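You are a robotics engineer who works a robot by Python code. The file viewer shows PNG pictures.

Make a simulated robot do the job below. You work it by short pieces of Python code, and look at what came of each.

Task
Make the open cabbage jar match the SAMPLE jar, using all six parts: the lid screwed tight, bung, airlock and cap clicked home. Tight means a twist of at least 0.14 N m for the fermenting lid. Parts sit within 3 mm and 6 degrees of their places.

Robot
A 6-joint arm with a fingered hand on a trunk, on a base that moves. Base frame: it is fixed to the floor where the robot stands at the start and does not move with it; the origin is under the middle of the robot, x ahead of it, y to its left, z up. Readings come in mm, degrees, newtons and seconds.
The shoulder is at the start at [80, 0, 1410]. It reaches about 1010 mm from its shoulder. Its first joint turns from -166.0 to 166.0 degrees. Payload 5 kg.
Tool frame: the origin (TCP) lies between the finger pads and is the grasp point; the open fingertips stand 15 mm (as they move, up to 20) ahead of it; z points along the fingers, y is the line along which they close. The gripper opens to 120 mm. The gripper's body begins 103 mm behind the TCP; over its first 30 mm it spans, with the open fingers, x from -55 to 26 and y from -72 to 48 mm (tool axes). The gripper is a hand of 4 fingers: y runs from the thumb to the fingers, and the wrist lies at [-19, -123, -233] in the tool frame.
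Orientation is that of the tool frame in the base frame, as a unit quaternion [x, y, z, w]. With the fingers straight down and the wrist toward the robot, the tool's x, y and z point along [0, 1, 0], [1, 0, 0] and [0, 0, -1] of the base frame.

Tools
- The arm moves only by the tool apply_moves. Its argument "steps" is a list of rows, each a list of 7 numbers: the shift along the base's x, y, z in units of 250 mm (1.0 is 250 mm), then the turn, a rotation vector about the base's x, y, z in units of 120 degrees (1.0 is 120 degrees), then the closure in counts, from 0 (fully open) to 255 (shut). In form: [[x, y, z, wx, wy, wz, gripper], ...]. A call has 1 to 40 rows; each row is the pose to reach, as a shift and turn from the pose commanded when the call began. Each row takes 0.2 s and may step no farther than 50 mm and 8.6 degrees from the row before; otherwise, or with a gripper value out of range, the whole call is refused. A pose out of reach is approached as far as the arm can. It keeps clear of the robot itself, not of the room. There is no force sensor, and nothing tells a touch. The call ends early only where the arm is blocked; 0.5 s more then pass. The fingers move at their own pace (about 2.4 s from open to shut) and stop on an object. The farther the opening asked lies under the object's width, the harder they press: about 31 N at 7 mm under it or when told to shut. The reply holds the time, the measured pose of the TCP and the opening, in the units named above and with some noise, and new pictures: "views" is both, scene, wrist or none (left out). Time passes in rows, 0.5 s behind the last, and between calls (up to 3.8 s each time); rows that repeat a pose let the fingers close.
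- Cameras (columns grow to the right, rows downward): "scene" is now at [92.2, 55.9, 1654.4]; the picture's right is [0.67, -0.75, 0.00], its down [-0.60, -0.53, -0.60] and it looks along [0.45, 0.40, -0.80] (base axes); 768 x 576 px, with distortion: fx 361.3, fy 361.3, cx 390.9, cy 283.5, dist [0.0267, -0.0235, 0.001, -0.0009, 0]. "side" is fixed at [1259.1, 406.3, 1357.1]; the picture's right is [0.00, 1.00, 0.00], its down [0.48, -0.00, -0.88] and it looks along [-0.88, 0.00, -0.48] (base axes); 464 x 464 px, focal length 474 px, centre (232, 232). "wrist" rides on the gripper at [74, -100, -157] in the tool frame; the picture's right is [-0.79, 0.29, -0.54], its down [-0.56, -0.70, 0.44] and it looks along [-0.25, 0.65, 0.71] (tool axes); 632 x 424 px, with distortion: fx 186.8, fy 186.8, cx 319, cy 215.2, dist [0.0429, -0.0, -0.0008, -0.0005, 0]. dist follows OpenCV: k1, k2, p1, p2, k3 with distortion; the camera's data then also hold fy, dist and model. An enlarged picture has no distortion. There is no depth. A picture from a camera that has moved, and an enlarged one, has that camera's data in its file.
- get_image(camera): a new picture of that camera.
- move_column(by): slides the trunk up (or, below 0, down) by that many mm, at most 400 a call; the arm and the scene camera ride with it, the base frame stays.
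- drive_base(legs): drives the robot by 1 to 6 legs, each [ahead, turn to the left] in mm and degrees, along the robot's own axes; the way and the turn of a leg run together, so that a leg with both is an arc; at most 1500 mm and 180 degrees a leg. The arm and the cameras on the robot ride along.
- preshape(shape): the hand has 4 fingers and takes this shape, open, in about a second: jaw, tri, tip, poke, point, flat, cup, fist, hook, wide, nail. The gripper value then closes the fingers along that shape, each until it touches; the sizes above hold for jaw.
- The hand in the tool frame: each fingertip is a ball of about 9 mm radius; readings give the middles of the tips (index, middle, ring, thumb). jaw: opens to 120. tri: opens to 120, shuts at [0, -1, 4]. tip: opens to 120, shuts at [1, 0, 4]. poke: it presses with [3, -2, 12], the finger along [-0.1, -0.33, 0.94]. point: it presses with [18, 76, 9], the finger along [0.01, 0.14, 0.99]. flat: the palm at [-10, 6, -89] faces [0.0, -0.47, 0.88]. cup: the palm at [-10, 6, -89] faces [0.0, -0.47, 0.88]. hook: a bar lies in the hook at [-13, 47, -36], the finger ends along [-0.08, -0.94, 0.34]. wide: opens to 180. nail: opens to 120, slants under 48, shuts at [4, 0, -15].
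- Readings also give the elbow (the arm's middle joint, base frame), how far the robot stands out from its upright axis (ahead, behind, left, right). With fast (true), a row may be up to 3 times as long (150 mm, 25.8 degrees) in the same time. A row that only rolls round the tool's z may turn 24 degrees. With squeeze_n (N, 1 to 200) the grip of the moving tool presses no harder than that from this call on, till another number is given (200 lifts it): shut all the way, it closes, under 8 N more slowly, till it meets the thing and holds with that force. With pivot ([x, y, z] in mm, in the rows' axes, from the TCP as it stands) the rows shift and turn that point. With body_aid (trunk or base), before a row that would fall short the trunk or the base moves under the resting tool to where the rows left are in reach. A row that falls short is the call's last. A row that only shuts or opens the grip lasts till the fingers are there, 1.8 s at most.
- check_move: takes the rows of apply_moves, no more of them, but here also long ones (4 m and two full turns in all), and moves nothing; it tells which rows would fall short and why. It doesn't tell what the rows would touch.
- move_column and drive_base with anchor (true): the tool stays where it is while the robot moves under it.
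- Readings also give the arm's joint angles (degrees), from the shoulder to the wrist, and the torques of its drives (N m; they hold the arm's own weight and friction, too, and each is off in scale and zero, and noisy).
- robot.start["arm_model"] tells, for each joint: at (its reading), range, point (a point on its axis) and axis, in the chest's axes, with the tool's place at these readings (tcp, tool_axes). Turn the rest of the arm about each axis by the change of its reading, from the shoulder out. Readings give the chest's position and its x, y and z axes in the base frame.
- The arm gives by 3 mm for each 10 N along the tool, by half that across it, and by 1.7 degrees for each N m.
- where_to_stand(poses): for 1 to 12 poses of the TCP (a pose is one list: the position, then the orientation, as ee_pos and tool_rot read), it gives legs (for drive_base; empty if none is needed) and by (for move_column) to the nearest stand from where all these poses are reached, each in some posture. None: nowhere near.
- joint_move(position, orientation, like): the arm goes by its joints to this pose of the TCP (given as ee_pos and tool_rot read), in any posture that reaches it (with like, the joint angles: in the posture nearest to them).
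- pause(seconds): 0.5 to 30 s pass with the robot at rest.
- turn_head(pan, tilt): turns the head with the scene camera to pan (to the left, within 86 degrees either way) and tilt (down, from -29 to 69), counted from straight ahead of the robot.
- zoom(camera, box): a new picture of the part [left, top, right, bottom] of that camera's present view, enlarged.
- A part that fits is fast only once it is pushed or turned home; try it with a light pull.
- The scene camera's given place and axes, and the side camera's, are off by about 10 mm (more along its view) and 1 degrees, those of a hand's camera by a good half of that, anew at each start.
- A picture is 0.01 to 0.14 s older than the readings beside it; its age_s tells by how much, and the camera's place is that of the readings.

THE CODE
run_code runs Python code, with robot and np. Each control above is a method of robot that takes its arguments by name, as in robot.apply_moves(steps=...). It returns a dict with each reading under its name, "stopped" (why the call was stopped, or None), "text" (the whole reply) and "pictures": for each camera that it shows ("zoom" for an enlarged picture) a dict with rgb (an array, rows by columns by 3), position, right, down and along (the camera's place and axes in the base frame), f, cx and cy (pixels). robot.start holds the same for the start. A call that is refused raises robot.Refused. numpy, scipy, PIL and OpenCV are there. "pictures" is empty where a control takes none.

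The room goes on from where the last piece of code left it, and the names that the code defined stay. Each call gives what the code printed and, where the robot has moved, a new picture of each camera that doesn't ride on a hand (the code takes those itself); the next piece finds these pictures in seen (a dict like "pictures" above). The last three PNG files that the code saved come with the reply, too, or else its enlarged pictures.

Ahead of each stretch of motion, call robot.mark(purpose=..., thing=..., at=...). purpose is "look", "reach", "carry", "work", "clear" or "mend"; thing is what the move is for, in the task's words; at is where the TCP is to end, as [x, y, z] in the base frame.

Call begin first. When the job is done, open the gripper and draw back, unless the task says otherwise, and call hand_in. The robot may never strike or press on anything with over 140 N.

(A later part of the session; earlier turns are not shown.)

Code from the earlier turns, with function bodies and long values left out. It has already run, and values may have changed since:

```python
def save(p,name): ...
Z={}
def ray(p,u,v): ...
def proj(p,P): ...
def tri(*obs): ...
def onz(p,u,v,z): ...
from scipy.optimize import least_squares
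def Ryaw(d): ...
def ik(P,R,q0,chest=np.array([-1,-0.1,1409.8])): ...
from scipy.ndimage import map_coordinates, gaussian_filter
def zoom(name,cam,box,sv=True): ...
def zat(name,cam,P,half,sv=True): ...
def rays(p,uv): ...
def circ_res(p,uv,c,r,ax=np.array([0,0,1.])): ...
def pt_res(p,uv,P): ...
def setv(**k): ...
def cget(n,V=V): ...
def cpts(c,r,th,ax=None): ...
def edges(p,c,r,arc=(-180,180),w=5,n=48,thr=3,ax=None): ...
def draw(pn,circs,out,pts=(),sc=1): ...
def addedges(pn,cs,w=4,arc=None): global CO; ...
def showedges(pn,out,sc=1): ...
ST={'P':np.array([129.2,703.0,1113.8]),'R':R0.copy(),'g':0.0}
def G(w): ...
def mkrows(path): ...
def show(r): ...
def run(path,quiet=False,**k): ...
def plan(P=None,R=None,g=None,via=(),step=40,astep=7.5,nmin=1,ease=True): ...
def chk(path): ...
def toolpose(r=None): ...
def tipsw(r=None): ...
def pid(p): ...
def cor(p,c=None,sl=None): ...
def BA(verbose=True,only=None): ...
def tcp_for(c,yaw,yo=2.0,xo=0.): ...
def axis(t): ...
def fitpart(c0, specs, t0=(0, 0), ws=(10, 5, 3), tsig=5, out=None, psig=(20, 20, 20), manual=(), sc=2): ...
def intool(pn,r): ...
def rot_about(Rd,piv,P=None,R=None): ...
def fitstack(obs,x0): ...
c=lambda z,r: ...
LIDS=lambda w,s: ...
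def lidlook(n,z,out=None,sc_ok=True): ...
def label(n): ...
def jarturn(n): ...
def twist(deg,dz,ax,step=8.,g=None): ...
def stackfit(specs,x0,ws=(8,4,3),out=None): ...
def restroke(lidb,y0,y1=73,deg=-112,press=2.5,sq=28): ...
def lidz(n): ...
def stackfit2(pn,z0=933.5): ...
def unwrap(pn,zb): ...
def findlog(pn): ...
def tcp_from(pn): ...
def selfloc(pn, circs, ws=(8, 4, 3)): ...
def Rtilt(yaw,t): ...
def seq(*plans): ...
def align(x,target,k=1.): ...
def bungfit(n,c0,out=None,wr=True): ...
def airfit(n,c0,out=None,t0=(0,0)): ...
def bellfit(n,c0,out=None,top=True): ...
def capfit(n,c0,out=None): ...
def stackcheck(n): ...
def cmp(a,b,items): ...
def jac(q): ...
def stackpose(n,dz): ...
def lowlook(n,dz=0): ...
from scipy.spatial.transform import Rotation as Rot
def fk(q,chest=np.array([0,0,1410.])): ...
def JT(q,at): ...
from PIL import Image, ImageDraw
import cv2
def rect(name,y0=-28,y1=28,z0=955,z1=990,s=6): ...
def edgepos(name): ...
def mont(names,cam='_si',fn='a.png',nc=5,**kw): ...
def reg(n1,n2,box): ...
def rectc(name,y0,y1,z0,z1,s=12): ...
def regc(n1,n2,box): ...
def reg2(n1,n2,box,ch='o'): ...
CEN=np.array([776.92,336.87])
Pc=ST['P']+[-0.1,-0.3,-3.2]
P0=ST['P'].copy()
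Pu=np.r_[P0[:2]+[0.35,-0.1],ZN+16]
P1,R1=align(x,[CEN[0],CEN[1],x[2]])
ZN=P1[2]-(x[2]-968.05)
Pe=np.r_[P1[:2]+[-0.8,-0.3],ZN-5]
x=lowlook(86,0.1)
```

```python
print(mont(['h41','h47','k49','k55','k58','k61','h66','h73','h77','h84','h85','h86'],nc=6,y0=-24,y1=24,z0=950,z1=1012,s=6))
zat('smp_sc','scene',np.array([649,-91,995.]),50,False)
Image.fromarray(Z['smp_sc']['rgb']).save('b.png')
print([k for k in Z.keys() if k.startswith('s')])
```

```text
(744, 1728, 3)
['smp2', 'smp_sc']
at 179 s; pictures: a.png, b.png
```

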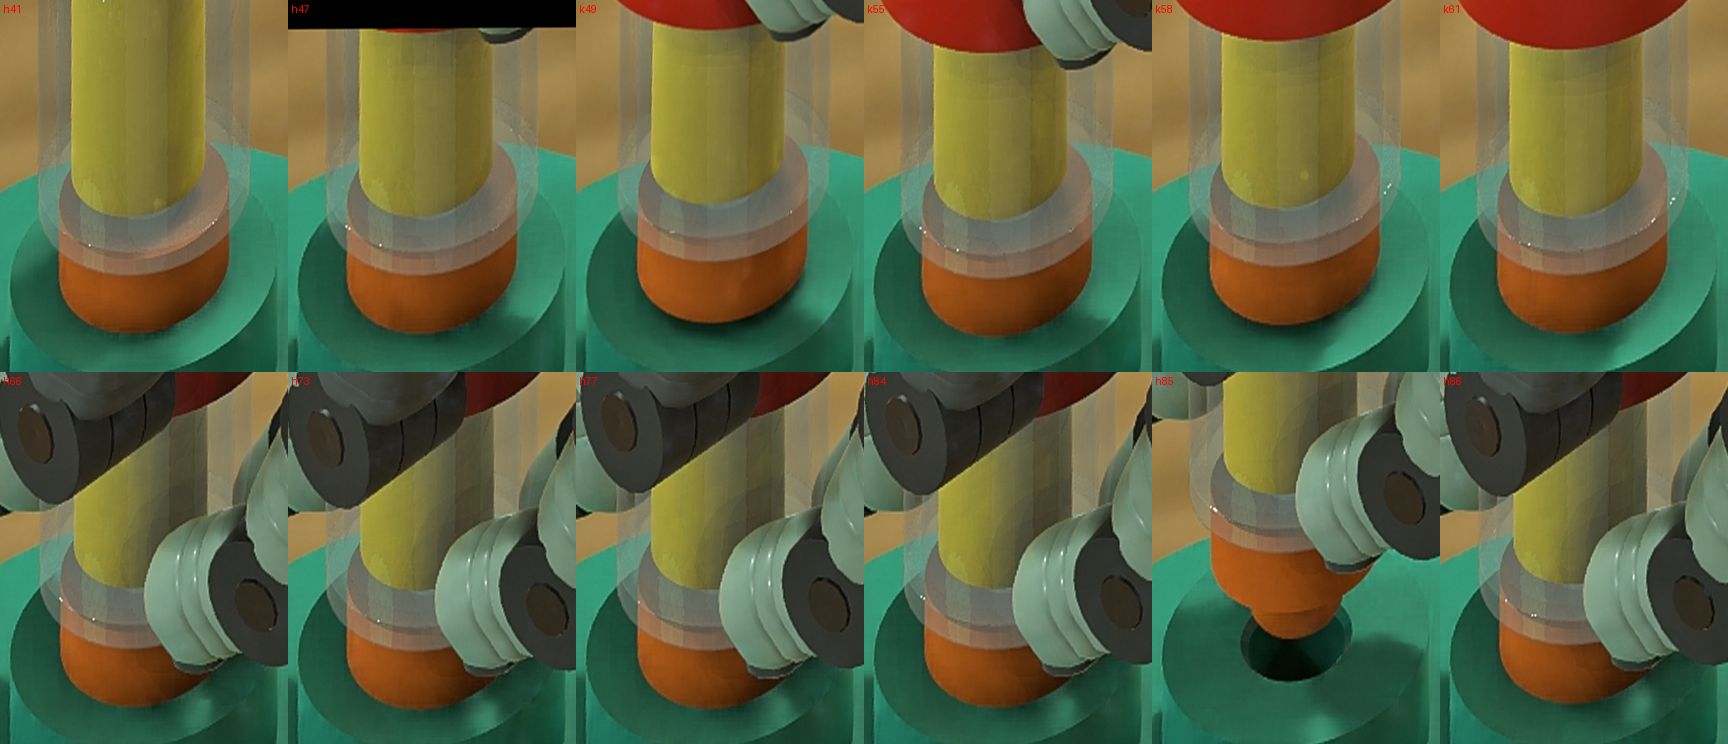

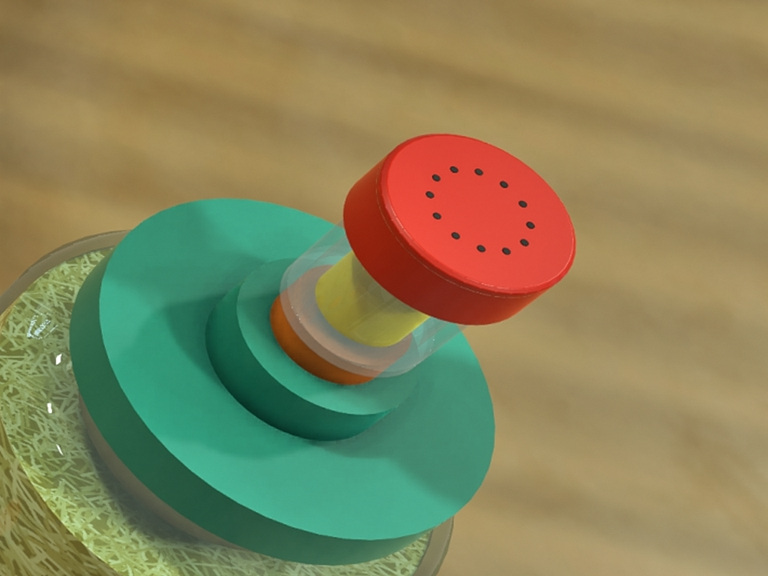

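```python
p=cor(Z['smp_sc'])
def prj(p,Pw):
    d=np.atleast_2d(Pw)-np.array(p['position'])
    return np.stack([p['cx']+p['f']*(d@np.array(p['right']))/(d@np.array(p['along'])),p['cy']+p['f']*(d@np.array(p['down']))/(d@np.array(p['along']))],-1)
# sample axis from the boss top rim
c=np.array([649,-91,967.96])
for it in range(3):
    E=edges(p,c,22,(130,230),6 if it else 14,48,2)
    s=least_squares(lambda v:circ_res(p,E,np.r_[v,967.96],22),c[:2],loss='soft_l1',f_scale=.1); c[:2]=s.x
print(c,np.std(s.fun))
d=np.array(p['position'])-c; az=np.degrees(np.arctan2(d[1],d[0])); print(az)
out={}
for nm,z,rad,arc in [('bung',968.2,14.02,70),('air',980.55,17.6,60),('bell',984.3,10.87,60),('cap',1019.5,21.4,70)]:
    zz=z
    for it in range(3):
        E=edges(p,np.r_[c[:2],zz],rad,(az-arc,az+arc),4 if it else 7,48,2)
        s=least_squares(lambda v:circ_res(p,E,np.r_[c[:2],v],rad),[zz],loss='soft_l1',f_scale=.1); zz=s.x[0]
    out[nm]=(zz,rad); print(nm,round(zz,2),len(E),np.std(s.fun).round(2))
im=Image.fromarray(p['rgb']).resize((1536,1152),Image.BICUBIC); D=ImageDraw.Draw(im)
for nm,(zz,rad) in out.items():
    th=np.radians(np.arange(az-90,az+91,6)); uv=prj(p,np.c_[c[0]+rad*np.cos(th),c[1]+rad*np.sin(th),np.full(len(th),zz)])*2+.5
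    for u,v in uv: D.ellipse([u-1,v-1,u+1,v+1],fill=(0,0,255))
im.crop((380,240,1200,900)).save('a.png')
```

```text
[651.75 -90.09 967.96] 0.6675741223050886
165.59371530623105
bung 970.06 23 0.57
air 978.66 26 0.49
bell 981.53 38 0.58
cap 1020.49 14 0.53
at 179 s; pictures: a.png
```

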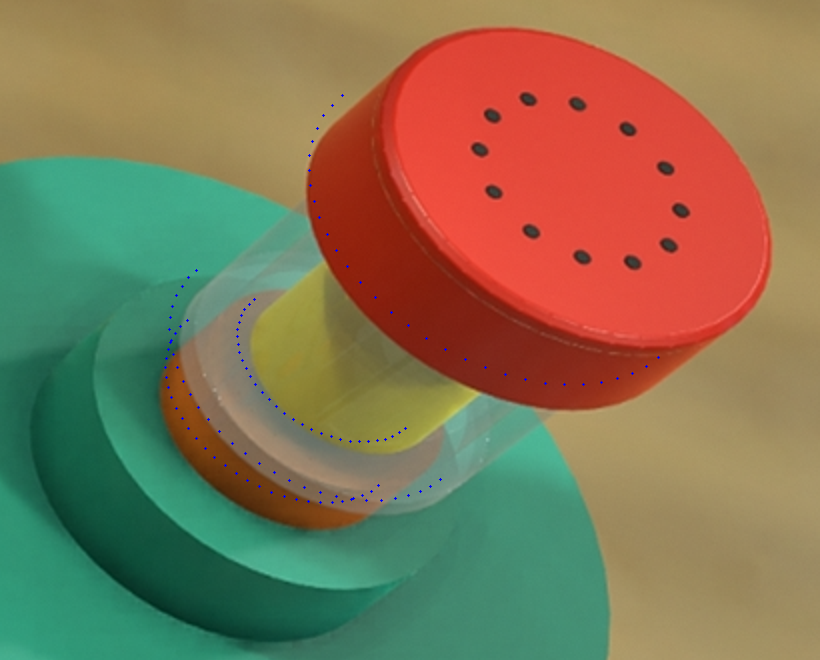

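```python
c=np.array([650.0,-92.5,967.96])
for it in range(4):
    E=edges(p,c,22,(az-75,az+75),4 if it else 8,60,2)
    E2=edges(p,np.r_[c[:2],968.2],14.02,(az-70,az+70),4 if it else 8,60,2)
    s=least_squares(lambda v:np.r_[circ_res(p,E,np.r_[v,967.96],22),circ_res(p,E2,np.r_[v,968.2],14.02)],c[:2],loss='soft_l1',f_scale=.1); c[:2]=s.x
print(c,np.std(s.fun))
out={}
for nm,z,rad,arc in [('boss',968,22,70),('bung',968.2,14.02,70),('air',980.55,17.6,60),('bell',984.3,10.87,60),('cap',1019.5,21.4,70)]:
    zz=z
    for it in range(3):
        E=edges(p,np.r_[c[:2],zz],rad,(az-arc,az+arc),4 if it else 6,48,2)
        s=least_squares(lambda v:circ_res(p,E,np.r_[c[:2],v],rad),[zz],loss='soft_l1',f_scale=.1); zz=s.x[0]
    out[nm]=(zz,rad); print(nm,round(zz,2),len(E),np.std(s.fun).round(2))
im=Image.fromarray(p['rgb']).resize((1536,1152),Image.BICUBIC); D=ImageDraw.Draw(im)
for nm,(zz,rad) in out.items():
    th=np.radians(np.arange(az-90,az+91,6)); uv=prj(p,np.c_[c[0]+rad*np.cos(th),c[1]+rad*np.sin(th),np.full(len(th),zz)])*2+.5
    for u,v in uv: D.ellipse([u-1,v-1,u+1,v+1],fill=(0,0,255))
im.crop((380,240,1200,900)).save('a.png')
```

```text
[652.32 -92.43 967.96] 0.5215365319182473
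boss 967.63 39 0.56
bung 970.51 29 0.41
air 979.4 21 0.44
bell 983.38 25 0.61
cap 1021.57 23 0.46
at 179 s; pictures: a.png
```

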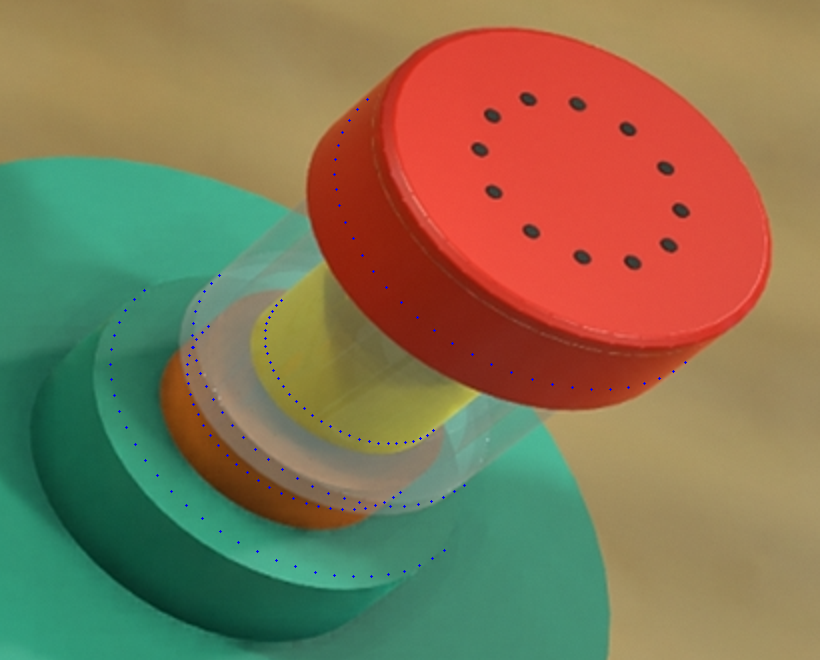

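```python
c=np.array([649.2,-91.6,967.96])
for it in range(4):
    E=edges(p,c,22,(az-75,az+75),4 if it else 8,60,2)
    E2=edges(p,np.r_[c[:2],968.2],14.02,(az-70,az+70),4 if it else 8,60,2)
    s=least_squares(lambda v:np.r_[circ_res(p,E,np.r_[v,967.96],22),circ_res(p,E2,np.r_[v,968.2],14.02)],c[:2],loss='soft_l1',f_scale=.1); c[:2]=s.x
print(c,np.std(s.fun))
out={}
for nm,z,rad,arc in [('boss',968,22,70),('bung',968.2,14.02,70),('air',980.55,17.6,60),('bell',984.3,10.87,60),('cap',1019.5,21.4,70)]:
    zz=z
    for it in range(3):
        E=edges(p,np.r_[c[:2],zz],rad,(az-arc,az+arc),4 if it else 6,48,2)
        s=least_squares(lambda v:circ_res(p,E,np.r_[c[:2],v],rad),[zz],loss='soft_l1',f_scale=.1); zz=s.x[0]
    out[nm]=(zz,rad); print(nm,round(zz,2),len(E),np.std(s.fun).round(2))
im=Image.fromarray(p['rgb']).resize((1536,1152),Image.BICUBIC); D=ImageDraw.Draw(im)
for nm,(zz,rad) in out.items():
    th=np.radians(np.arange(az-90,az+91,6)); uv=prj(p,np.c_[c[0]+rad*np.cos(th),c[1]+rad*np.sin(th),np.full(len(th),zz)])*2+.5
    for u,v in uv: D.ellipse([u-1,v-1,u+1,v+1],fill=(0,0,255))
im.crop((380,240,1200,900)).save('a.png')
```

```text
[651.82 -92.13 967.96] 0.5004120066333352
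boss 968.0 39 0.55
bung 969.07 25 0.43
air 980.35 19 0.39
bell 982.83 28 0.59
cap 1021.04 17 0.43
at 179 s; pictures: a.png
```

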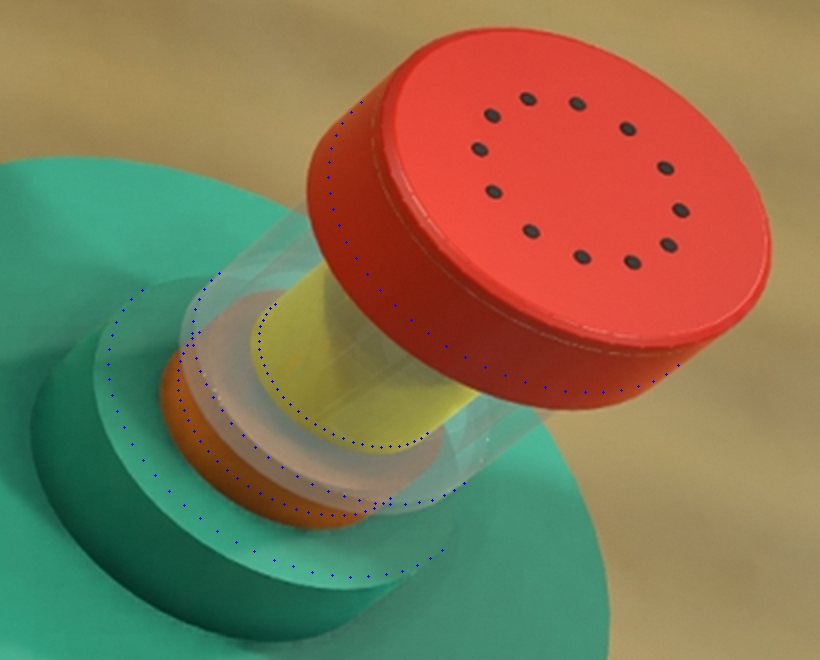

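```python
img=gaussian_filter(p['rgb'].astype(float),(1,1,0))
def score(cx,cy,z,rad,arc):
    th=np.radians(np.linspace(az-arc,az+arc,60))
    a=prj(p,np.c_[cx+(rad-.25)*np.cos(th),cy+(rad-.25)*np.sin(th),np.full(60,z)]); b=prj(p,np.c_[cx+(rad+.25)*np.cos(th),cy+(rad+.25)*np.sin(th),np.full(60,z)])
    d=np.stack([map_coordinates(img[...,k],[a[:,1],a[:,0]],order=1)-map_coordinates(img[...,k],[b[:,1],b[:,0]],order=1) for k in range(3)],-1)
    return np.linalg.norm(d.mean(0))
best=max((score(x_,y_,968.2,14.02,70),x_,y_) for x_ in np.arange(646,653,.1) for y_ in np.arange(-95,-88,.1)); print(best)
c=np.array([best[1],best[2],0]); out={}
for nm,z,rad,arc in [('boss',968,22,70),('bung',968.2,14.02,70),('air',980.55,17.6,50),('bell',984.3,10.87,60),('cap',1019.5,21.4,70)]:
    b_=max((score(c[0],c[1],zz,rad,arc),zz) for zz in np.arange(z-4,z+4,.05)); out[nm]=(b_[1],rad); print(nm,np.round(b_,2))
im=Image.fromarray(p['rgb']).resize((1536,1152),Image.BICUBIC); D=ImageDraw.Draw(im)
for nm,(zz,rad) in out.items():
    th=np.radians(np.arange(az-90,az+91,6)); uv=prj(p,np.c_[c[0]+rad*np.cos(th),c[1]+rad*np.sin(th),np.full(len(th),zz)])*2+.5
    for u,v in uv: D.ellipse([u-1,v-1,u+1,v+1],fill=(0,0,255))
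im.crop((380,240,1200,900)).save('a.png')
```

```text
(np.float64(44.057090594306715), np.float64(649.0000000000007), np.float64(-91.30000000000021))
boss [ 48.99 967.95]
bung [ 44.07 968.25]
air [ 34.4 980.6]
bell [ 23.35 984.45]
cap [  67.28 1019.5 ]
at 179 s; pictures: a.png
```

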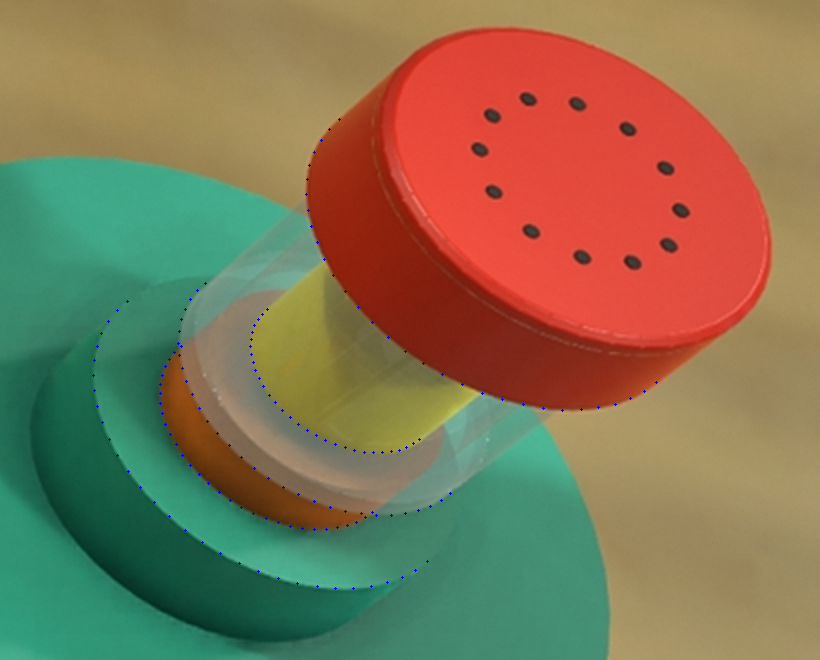

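```python
def capyaw(name,dz=0):
    p=cor(Z[name]); s=10
    xs=np.arange(-19,19,1/s); X,Y=np.meshgrid(xs,xs)
    Pw=np.stack([776.92+X,336.87+Y,np.full(X.shape,1037.4+dz)],-1).reshape(-1,3)
    uv=prj(p,Pw)
    im=cv2.remap(np.ascontiguousarray(p['rgb']),uv[:,0].reshape(X.shape).astype('f4'),uv[:,1].reshape(X.shape).astype('f4'),cv2.INTER_CUBIC).astype(float)
    red=im[...,0]-im[...,1]
    bg=cv2.medianBlur(np.clip(red,0,255).astype('u1'),45).astype(float)
    m=((bg-red)>0.45*bg)&(bg>45)
    n,lab,st,ce=cv2.connectedComponentsWithStats(m.astype('u1'))
    P=np.array([ce[i]/s-19 for i in range(1,n) if 70<st[i,4]<600 and max(st[i,2],st[i,3])<32 and 8<np.hypot(*(ce[i]/s-19))<14])
    if len(P)<3: return None
    best=None
    for a0 in np.arange(0,30,5):
        def res(v):
            d=P-v[:2]; a=np.arctan2(d[:,1],d[:,0]); k=np.round((np.degrees(a)-v[2])/30); aa=np.radians(v[2]+30*k)
            return np.r_[(d-RD*np.c_[np.cos(aa),np.sin(aa)]).ravel(),v[:2]*.02]
        s_=least_squares(res,[0,0,a0],loss='soft_l1',f_scale=.2)
        if best is None or s_.cost<best.cost: best=s_
    return np.round(np.r_[best.x[:2],best.x[2]%30,len(P),np.std(best.fun),np.linalg.norm(P-best.x[:2],axis=1).mean()],2)
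RD=10.8
for n,dz in [('h46',.7),('h47',2),('h48',0),('h49',1.6),('h50',-.2),('h51',0),('k52',13),('k53',5),('k54',-.2),('k55',-.2),('k56',2),('k57',3),('k58',1),('h59',1),('k60',-.2),('k61',-.2),('h62',-.2),('h63',0),('h64',4),('h65',1),('h66',-.2),('h67',1.5),('h69',37),('h70',3),('h71',1),('h72',.6),('h73',-.2),('h74',0),('h75',14.6),('h76',11),('h77',-.2),('h78',1),('h81',1),('h83',1),('h84',-.2),('h85',15.6),('h86',-.2)]:
    try: print(n,capyaw(n+'_sc',dz), capyaw('w'+n[1:],dz) if 'w'+n[1:] in Z else None)
    except Exception as e: print(n,'err',e)
```

```text
h46 [ 0.17  0.28 18.91 12.    0.28 11.18] [ 0.08  0.08 18.87 12.    0.24 11.14]
h47 [ 0.29  0.83 18.14 10.    0.36 11.27] [ 0.04  0.64 17.87 12.    0.31 11.23]
h48 [-0.09  0.39 15.01 11.    0.25 11.14] [ 0.07  0.27 14.97 12.    0.25 11.16]
h49 [-1.64  1.31 15.77 11.    0.32 11.22] [-1.81  0.93 15.57 12.    0.26 11.15]
h50 [ 0.81  0.85 16.16 10.    0.16 11.03] [ 0.74  0.57 16.18 12.    0.18 11.06]
h51 [ 0.82  0.6  17.45 11.    0.2  11.08] [ 0.4   0.34 17.41 12.    0.18 11.06]
k52 [ 1.28  1.2  17.72 11.    0.2  11.08] [ 1.29  1.01 17.64 12.    0.2  11.09]
k53 [-0.54 -0.35 17.43 11.    0.18 11.05] [-0.07 -0.3  17.56 12.    0.15 11.02]
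k54 [ 0.59  0.21 17.64 11.    0.17 11.04] [ 0.46 -0.11 17.68 12.    0.17 11.04]
k55 [ 0.59  0.09 17.65 12.    0.18 11.05] [ 0.63  0.   17.61 12.    0.17 11.05]
k56 [-0.56  0.27 18.44 11.    0.18 11.06] [-0.57  0.28 18.43 12.    0.18 11.06]
k57 [ 0.13  0.71 18.26 11.    0.17 11.03] [ 0.01  0.55 18.36 12.    0.18 11.06]
k58 [ 0.28  0.15 18.85 11.    0.15 11.02] [ 0.09 -0.03 19.03 12.    0.17 11.05]
h59 [ 0.32  0.12 18.95  9.    0.15 11.  ] [-0.23 -0.15 19.23  8.    0.17 11.  ]
k60 [-0.2  -0.01 19.03  9.    0.15 11.  ] [-0.31 -0.2  18.85  7.    0.12 10.91]
k61 [ 0.01  0.02 18.96 11.    0.14 11.  ] [-0.06 -0.19 18.94  9.    0.16 11.02]
h62 [ 0.02  0.07 18.95  6.    0.11 10.94] [ 0.09  0.09 18.88  7.    0.14 10.97]
h63 [ 1.37  1.47 23.06  6.    0.06 10.82] [ 1.32  1.23 22.97  7.    0.12 10.9 ]
h64 [-0.36  0.62 24.05  6.    0.2  11.01] [-0.36  0.36 23.63  7.    0.21 11.02]
h65 [-0.42  1.31 24.06  6.    0.15 10.95] [-0.54  1.29 24.07  6.    0.17 10.98]
h66 [ 0.19  0.7  24.03  6.    0.11 10.92] [ 0.21  0.66 24.21  5.    0.13 10.94]
h67 [-1.35  2.24 24.07  7.    0.17 10.96] [-1.45  1.96 24.31  6.    0.18 10.97]
h69 [ 1.49 -0.86 21.8   7.    0.13 10.9 ] [ 1.72 -0.84 21.82  7.    0.2  10.99]
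h70 [-1.8   0.88 23.11  7.    0.26 11.07] [-1.97  0.74 23.47  7.    0.24 11.02]
h71 [ 0.13  0.37 23.07  6.    0.17 10.98] [-0.09 -0.05 22.75  6.    0.18 10.98]
h72 [-0.17  0.31 23.06  6.    0.19 11.  ] [-0.26  0.18 22.77  6.    0.19 10.98]
h73 [ 0.71  0.48 23.18  6.    0.12 10.93] [ 0.65  0.25 23.4   5.    0.14 10.95]
h74 [-0.96  0.15 23.46  7.    0.18 11.  ] [-1.06 -0.12 23.44  6.    0.19 10.99]
h75 [ 0.35  1.96 24.12  6.    0.11 10.76] [ 0.45  1.92 23.97  6.    0.09 10.81]
h76 [ 0.86  0.22 23.96  6.    0.12 10.93] [ 0.74  0.07 24.19  6.    0.17 10.95]
h77 [ 0.55  0.84 23.01  5.    0.1  10.89] [ 0.5   0.77 23.39  5.    0.21 10.88]
h78 [ 0.04 -0.47 23.96  5.    0.13 10.92] [ 0.21 -0.45 24.36  6.    0.17 10.98]
h81 [ 0.42  0.54 24.35  6.    0.12 10.93] [ 0.27  0.27 24.42  5.    0.17 10.97]
h83 [-0.45  0.85 24.4   6.    0.12 10.93] [-0.39  0.63 24.53  5.    0.12 10.92]
h84 [ 0.32  0.72 24.47  6.    0.1  10.87] [ 0.32  0.66 25.18  4.    0.09 10.87]
h85 [ 0.53 -0.   25.85  6.    0.2  11.02] [ 0.54 -0.4  26.17  5.    0.21 11.01]
h86 [-0.64  0.58 26.66  5.    0.16 10.98] [-0.57  0.41 26.63  5.    0.17 10.97]
at 179 s; pictures: none, as the robot has not moved
```

```python
RD=11.05
for n,dz in [('h44',21),('h45',10),('h46',.7),('h47',2),('h48',0)]:
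    print(n,capyaw(n+'_sc',dz), capyaw('w'+n[1:],dz))
# sample cap
def capyaw_s():
    p=cor(Z['smp_sc']); s=10
    xs=np.arange(-19,19,1/s); X,Y=np.meshgrid(xs,xs)
    Pw=np.stack([649.0+X,-91.3+Y,np.full(X.shape,1037.4)],-1).reshape(-1,3)
    uv=prj(p,Pw)
    im=cv2.remap(np.ascontiguousarray(p['rgb']),uv[:,0].reshape(X.shape).astype('f4'),uv[:,1].reshape(X.shape).astype('f4'),cv2.INTER_CUBIC).astype(float)
    red=im[...,0]-im[...,1]; m=red<0.5*np.median(red)
    n,lab,st,ce=cv2.connectedComponentsWithStats(m.astype('u1'))
    P=np.array([ce[i]/s-19 for i in range(1,n) if 70<st[i,4]<600]); d=P-P.mean(0)
    print(len(P),np.sort(np.degrees(np.arctan2(d[:,1],d[:,0]))%30))
capyaw_s()
print(mont(['h32','h33','h34','h35','h40','h41'],nc=6,y0=-24,y1=24,z0=950,z1=1040,s=6))
```

```text
h44 [ 1.28  1.   17.43 10.    0.16 10.9 ] [ 1.2   0.93 17.47 12.    0.09 10.99]
h45 [ 0.08 -0.26 16.92 12.    0.1  11.13] [ 0.04 -0.56 16.98 12.    0.08 11.14]
h46 [ 0.18  0.28 18.89 12.    0.14 11.18] [ 0.08  0.09 18.86 12.    0.1  11.14]
h47 [ 0.26  0.77 18.06 10.    0.22 11.28] [ 0.04  0.64 17.87 12.    0.16 11.23]
h48 [-0.05  0.37 15.03 11.    0.11 11.14] [ 0.07  0.28 14.96 12.    0.09 11.16]
12 [20.23 20.24 20.26 20.27 20.28 20.28 20.29 20.3  20.3  20.33 20.34 20.38]
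(540, 1728, 3)
at 179 s; pictures: a.png
```

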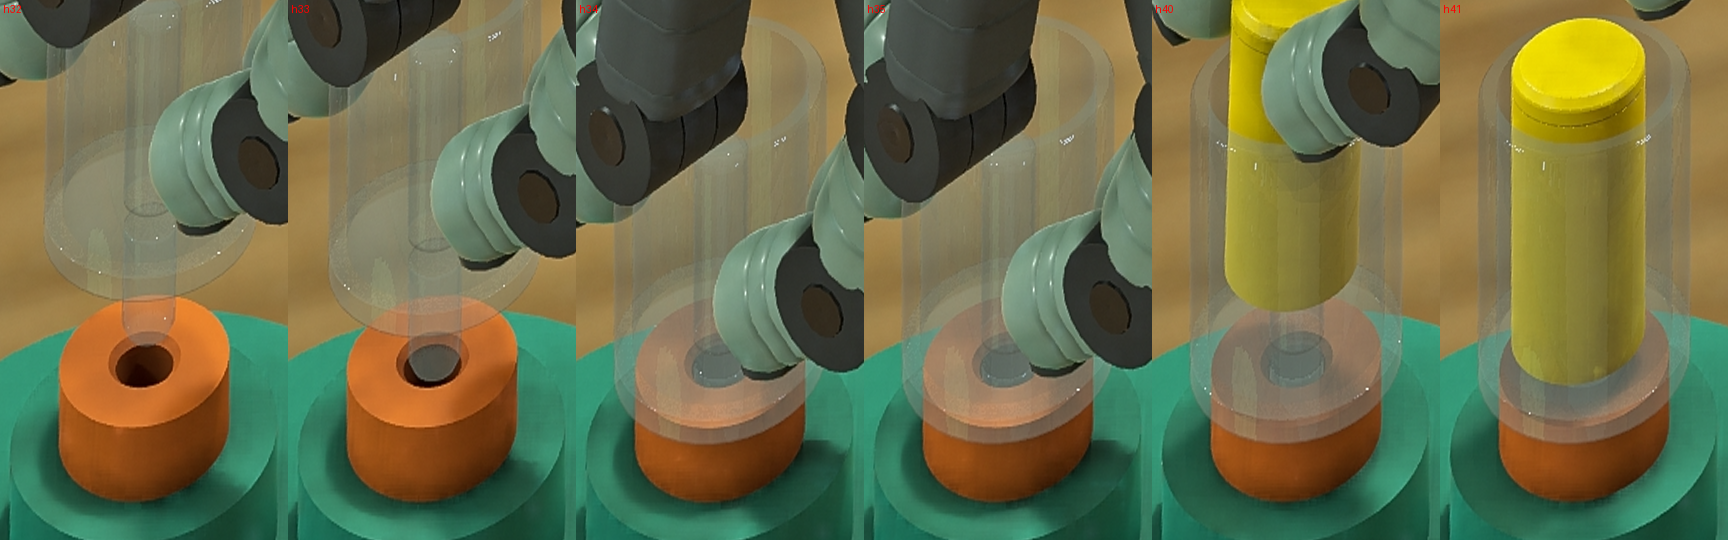

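```python
P0=ST['P'].copy();R0=ST['R'].copy()
Pn=np.r_[P0[:2]+[1.1,0.2],ZN]
Rd=Rot.from_rotvec([0,0,np.radians(-11.4)]).as_matrix()
P1,R1=rot_about(Rd,np.array([CEN[0]-0.45,CEN[1]-0.8,970.]),Pn,R0)
Rh=Rot.from_rotvec([0,0,np.radians(-5.7)]).as_matrix()@R0
robot.mark(purpose='mend',thing='bung',at=(P1+[0,0,3]).round(1).tolist())
r=run([(Pn+[0,0,3],R0,255),((Pn+P1)/2+[0,0,10],Rh,255),(P1+[0,0,14],R1,255),(P1+[0,0,11],R1,255)],squeeze_n=12)
x=lowlook(87,11)
print(x, x[:2]-CEN,capyaw('h87_sc',11),capyaw('w87',11))
```

```text
t 180.4 stop None pos [776.1, 337.3, 1006.1] err [0.3, 0.8, 0.6] rerr [0.21, -0.11, 0.03] w 23.8
  tips [[11.9, 19.6, 4.8], [-11.9, 20.2, 4.3], [-33.1, -5.2, -78.5], [-0.2, -24.8, 3.7]] q [-20.2, 49.0, 0.0, 58.6, 17.4, -74.2, -28.2] tq [-1.11, 35.84, 2.24, 8.7, 0.53, 1.6, 0.09]
slack [0.56, -0.01, -0.39, 0.03, 0.03, 0.03] rms [0.13, 0.16, 0.08] tcp [776.18, 337.93, 1005.52] -cmd [0.36, 1.44, -0.02]
part [776.76, 336.48, 980.54, -0.25, 1.06] sd [0.09, 0.15, 0.06, 0.13, 0.18] rms [('h87_si', 0.12), ('h87_sc', 0.27), ('w87', 0.05), ('h87_si', 0.21), ('h87_sc', 0.11), ('w87', 0.14), ('h87_sc', 0.21), ('w87', 0.06), ('w87', 0.24), ('h87_sc', 0.16)]
h87_si [('boss', [777.0, 336.94, 968.02]), ('bung', [776.8, 336.74, 980.57]), ('air', [776.65, 336.89, 993.08])]
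[776.76 336.48 980.54  -0.25   1.06] [-0.16 -0.39] [ 1.35  1.87 15.65  3.    0.04 11.03] [ 1.08  1.31 15.75  6.    0.06 11.09]
at 180 s; pictures: scene, side, w87.png, h87_si.png, h87_sc.png
```

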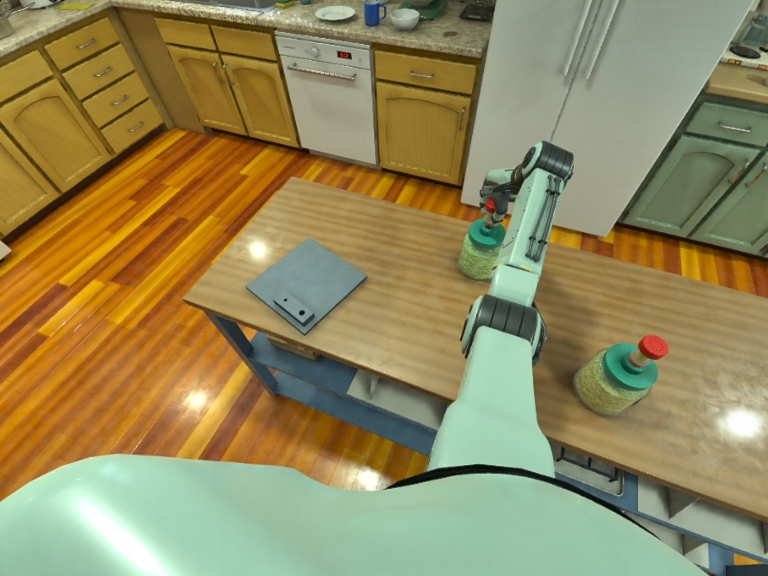

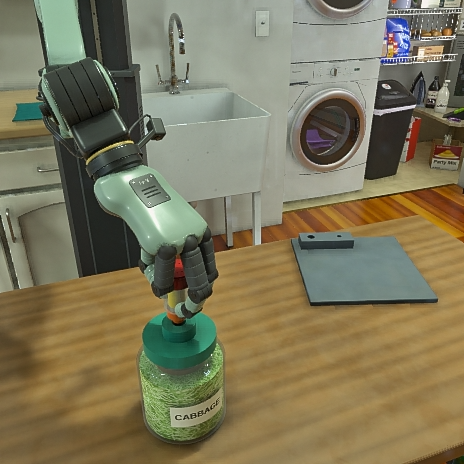

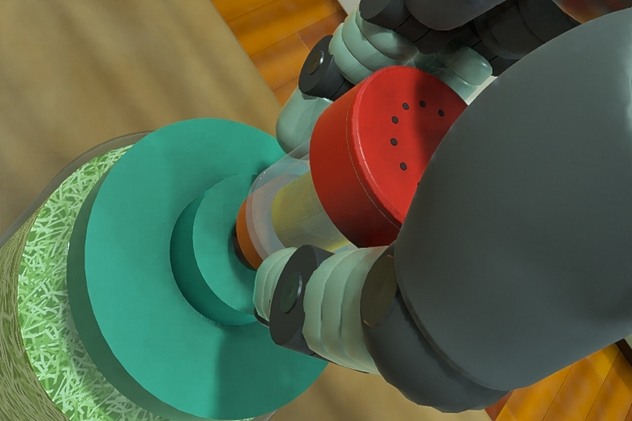

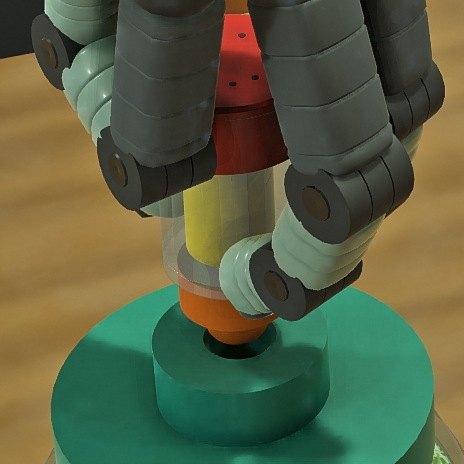

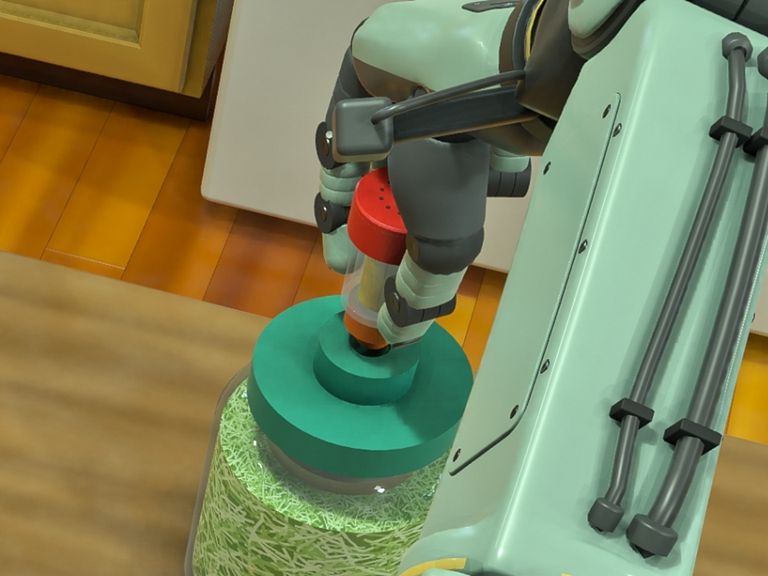

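```python
P1,R1=align(x,[CEN[0],CEN[1]+0.1,x[2]])
P1,R1=rot_about(Rot.from_rotvec([0,0,np.radians(-0.6)]).as_matrix(),np.r_[CEN-[.4,.9],980],P1,R1)
ZN=P1[2]-(x[2]-968.05)+0.7
Pe=np.r_[P1[:2]+[-0.7,-0.2],ZN-5.5]
robot.mark(purpose='mend',thing='bung',at=Pe.round(1).tolist())
r=run([(P1+[0,0,-2],R1,255),(np.r_[P1[:2],ZN+5],R1,255),(np.r_[P1[:2],ZN+1],R1,255),(np.r_[P1[:2]+[-.35,-.1],ZN-2.5],R1,255),(Pe,R1,255)])
x=lowlook(88,0.1)
print(x, x[:2]-CEN, edgepos('h88_si'),capyaw('w88',0))
```

```text
t 181.8 stop None pos [775.4, 338.1, 992.9] err [0.0, 1.8, 4.7] rerr [0.22, -0.14, -0.19] w 24.2
  tips [[11.4, 19.1, 5.2], [-11.9, 20.2, 4.3], [-33.1, -5.2, -78.5], [0.2, -24.0, 3.1]] q [-20.0, 48.0, 0.0, 57.8, 18.2, -71.8, -28.1] tq [-1.15, 28.81, 2.09, 4.84, -0.19, 0.53, 0.06]
slack [-0.01, 0.42, 0.96, -0.06, -0.01, -0.01] rms [0.08, 0.13, 0.07] tcp [775.72, 337.5, 992.65] -cmd [0.33, 1.18, 4.41]
part [776.52, 336.64, 968.04, -0.19, -0.12] sd [0.09, 0.14, 0.06, 0.12, 0.17] rms [('h88_si', 0.04), ('h88_sc', 0.06), ('w88', 0.04), ('h88_si', 0.15), ('h88_sc', 0.05), ('w88', 0.05), ('h88_sc', 0.25), ('w88', 0.03), ('w88', 0.09), ('h88_sc', 0.39)]
h88_si [('boss', [776.92, 336.93, 967.96]), ('bung', [776.53, 336.67, 968.03]), ('air', [776.41, 336.67, 980.39])]
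[776.52 336.64 968.04  -0.19  -0.12] [-0.4  -0.23] [-14.33  15.29   0.48 956.7  -22.61] [-0.35 -0.29 15.1   6.    0.07 11.03]
at 182 s; pictures: scene, side, w88.png, h88_si.png, h88_sc.png
```

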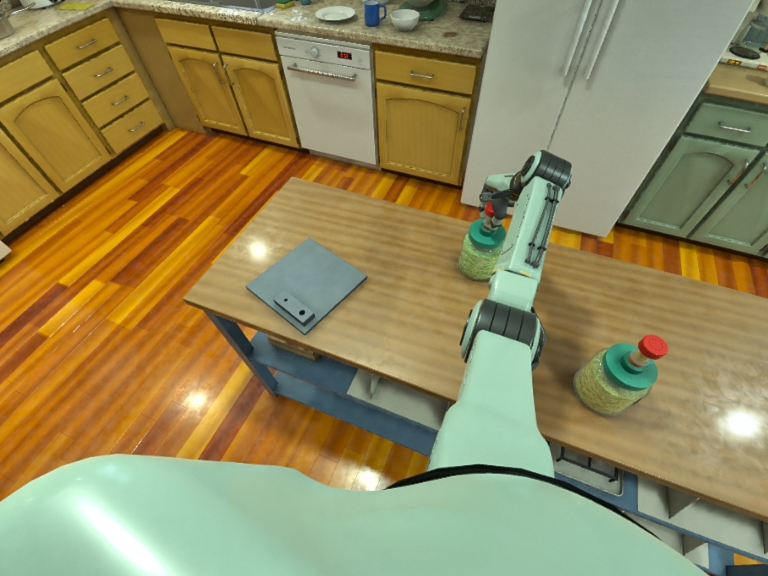

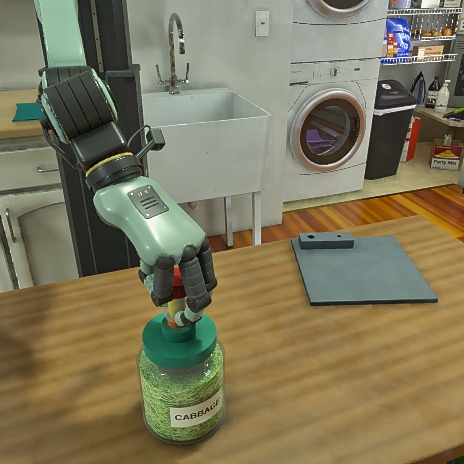

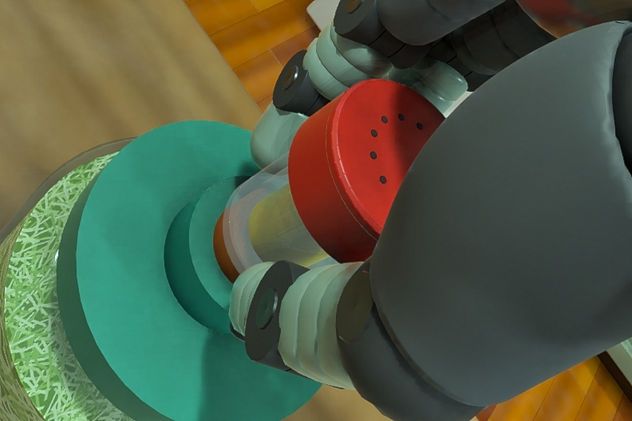

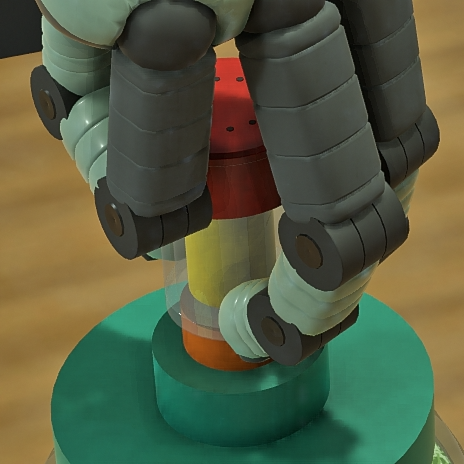

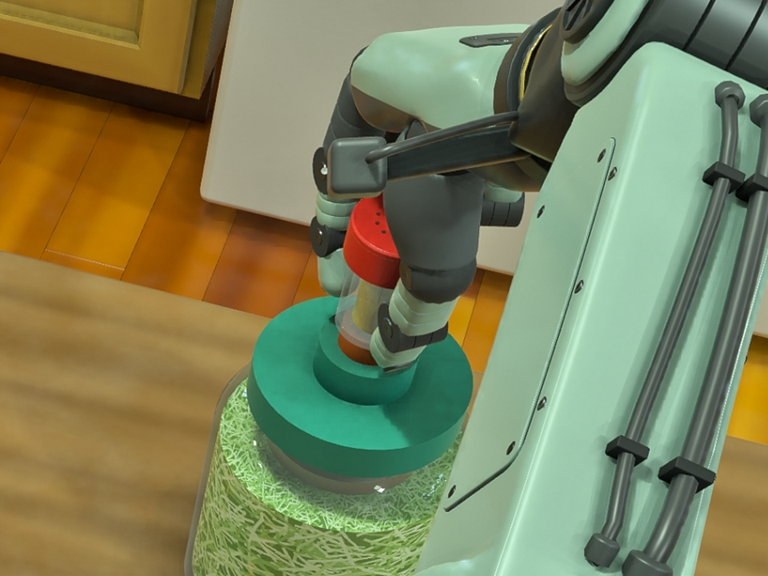

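```python
P0=ST['P'].copy();R0=ST['R'].copy()
dlean=-R0[:,1].copy(); dlean[2]=0; dlean/=np.linalg.norm(dlean)
ax_=np.cross([0,0,1],dlean)
def lean(deg,dz,shift):
    Rd=Rot.from_rotvec(ax_*np.radians(deg)).as_matrix()
    piv=P0+R0@np.array([0,0,4.])
    P,R=rot_about(Rd,piv,P0,R0)
    return (P+[0.3,0.15,dz]+dlean*shift,R,255)
robot.mark(purpose='mend',thing='airlock',at=lean(6,-8,0.5)[0].round(1).tolist())
r=run([lean(0,-2,0),lean(0,-5,0),lean(2,-8,0.2),lean(4,-8,0.3),lean(6,-8,0.5)],squeeze_n=200)
x=lowlook(89,0.3)
print(x, x[:2]-CEN, edgepos('h89_si'))
```

```text
t 183.1 stop None pos [774.4, 336.9, 992.5] err [-0.7, 1.1, 12.3] rerr [0.08, -0.23, -0.06] w 21.7
  tips [[11.2, 20.4, 4.7], [-11.9, 20.2, 4.3], [-33.1, -5.2, -78.5], [0.1, -23.4, 3.1]] q [-19.0, 43.9, 0.0, 63.0, 21.7, -68.2, -29.9] tq [-2.12, 20.11, 2.33, 1.1, -1.13, 0.52, -0.14]
slack [0.1, -0.77, 0.33, 0.09, 0.01, -0.0] rms [0.06, 0.11, 0.08] tcp [774.82, 336.23, 991.71] -cmd [-0.26, 0.44, 11.5]
part [776.59, 336.78, 968.26, -1.59, -1.67] sd [0.09, 0.14, 0.06, 0.12, 0.18] rms [('h89_si', 0.02), ('h89_sc', 0.11), ('w89', 0.02), ('h89_si', 0.13), ('h89_sc', 0.06), ('w89', 0.06), ('h89_sc', 0.37), ('w89', 0.04), ('w89', 0.23), ('h89_sc', 0.33)]
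h89_si [('boss', [776.94, 336.95, 967.92]), ('bung', [776.27, 336.44, 968.34]), ('air', [775.69, 335.91, 980.66])]
[776.59 336.78 968.26  -1.59  -1.67] [-0.33 -0.09] [-14.29  14.35   0.03 957.2  -22.61]
at 183 s; pictures: scene, side, w89.png, h89_si.png, h89_sc.png
```

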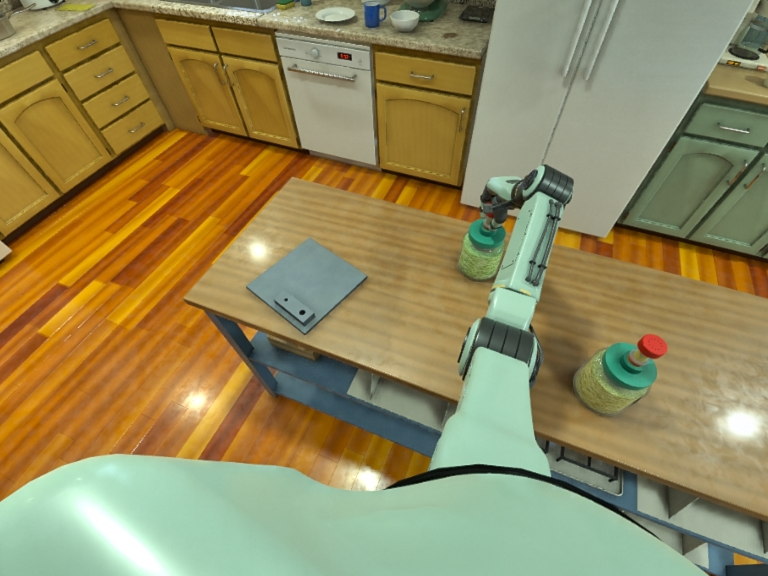

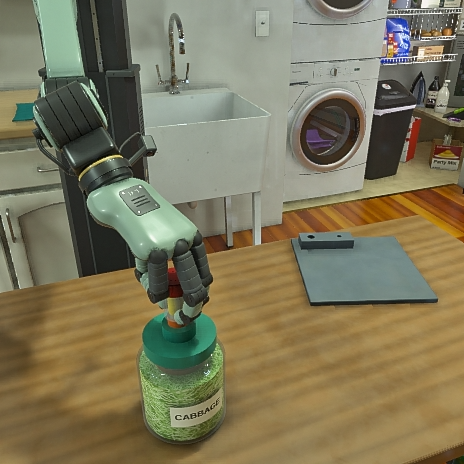

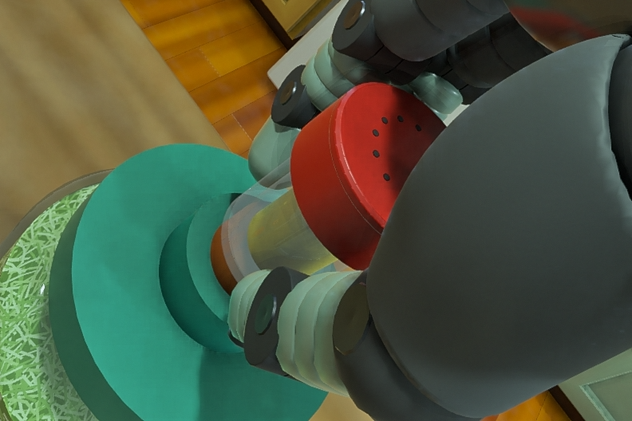

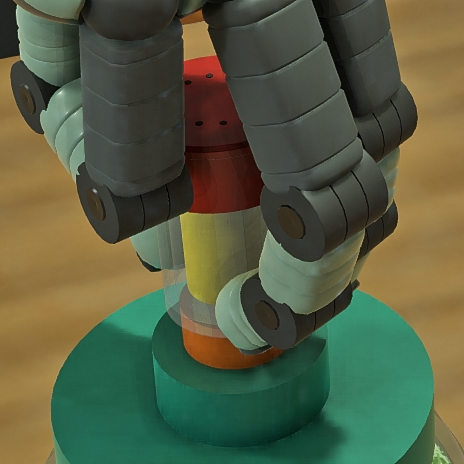

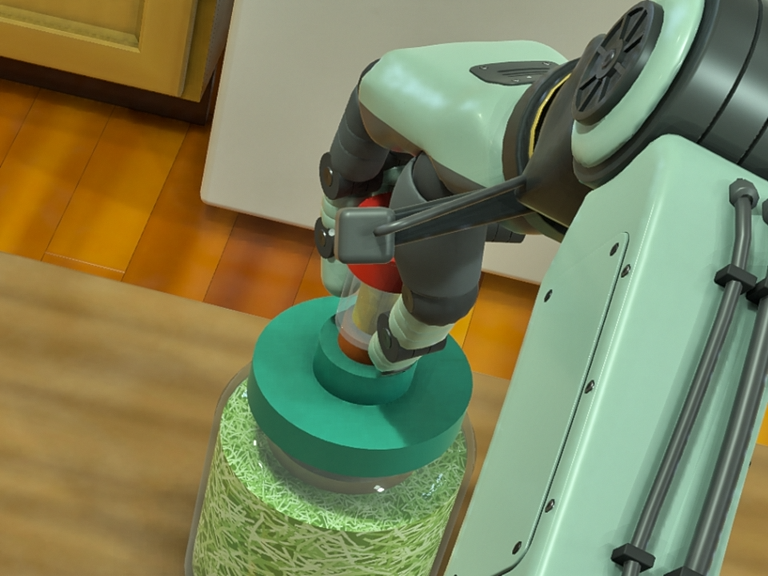

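```python
print(mont(['h88','h89'],nc=2,y0=-26,y1=20,z0=950,z1=995,s=16))
tiles=[rectc(n+'_sc',-26,20,945,995,14) for n in ['h88','h89']]
Image.fromarray(np.hstack(tiles)).save('b.png')
```

```text
(720, 1472, 3)
at 183 s; pictures: a.png, b.png
```

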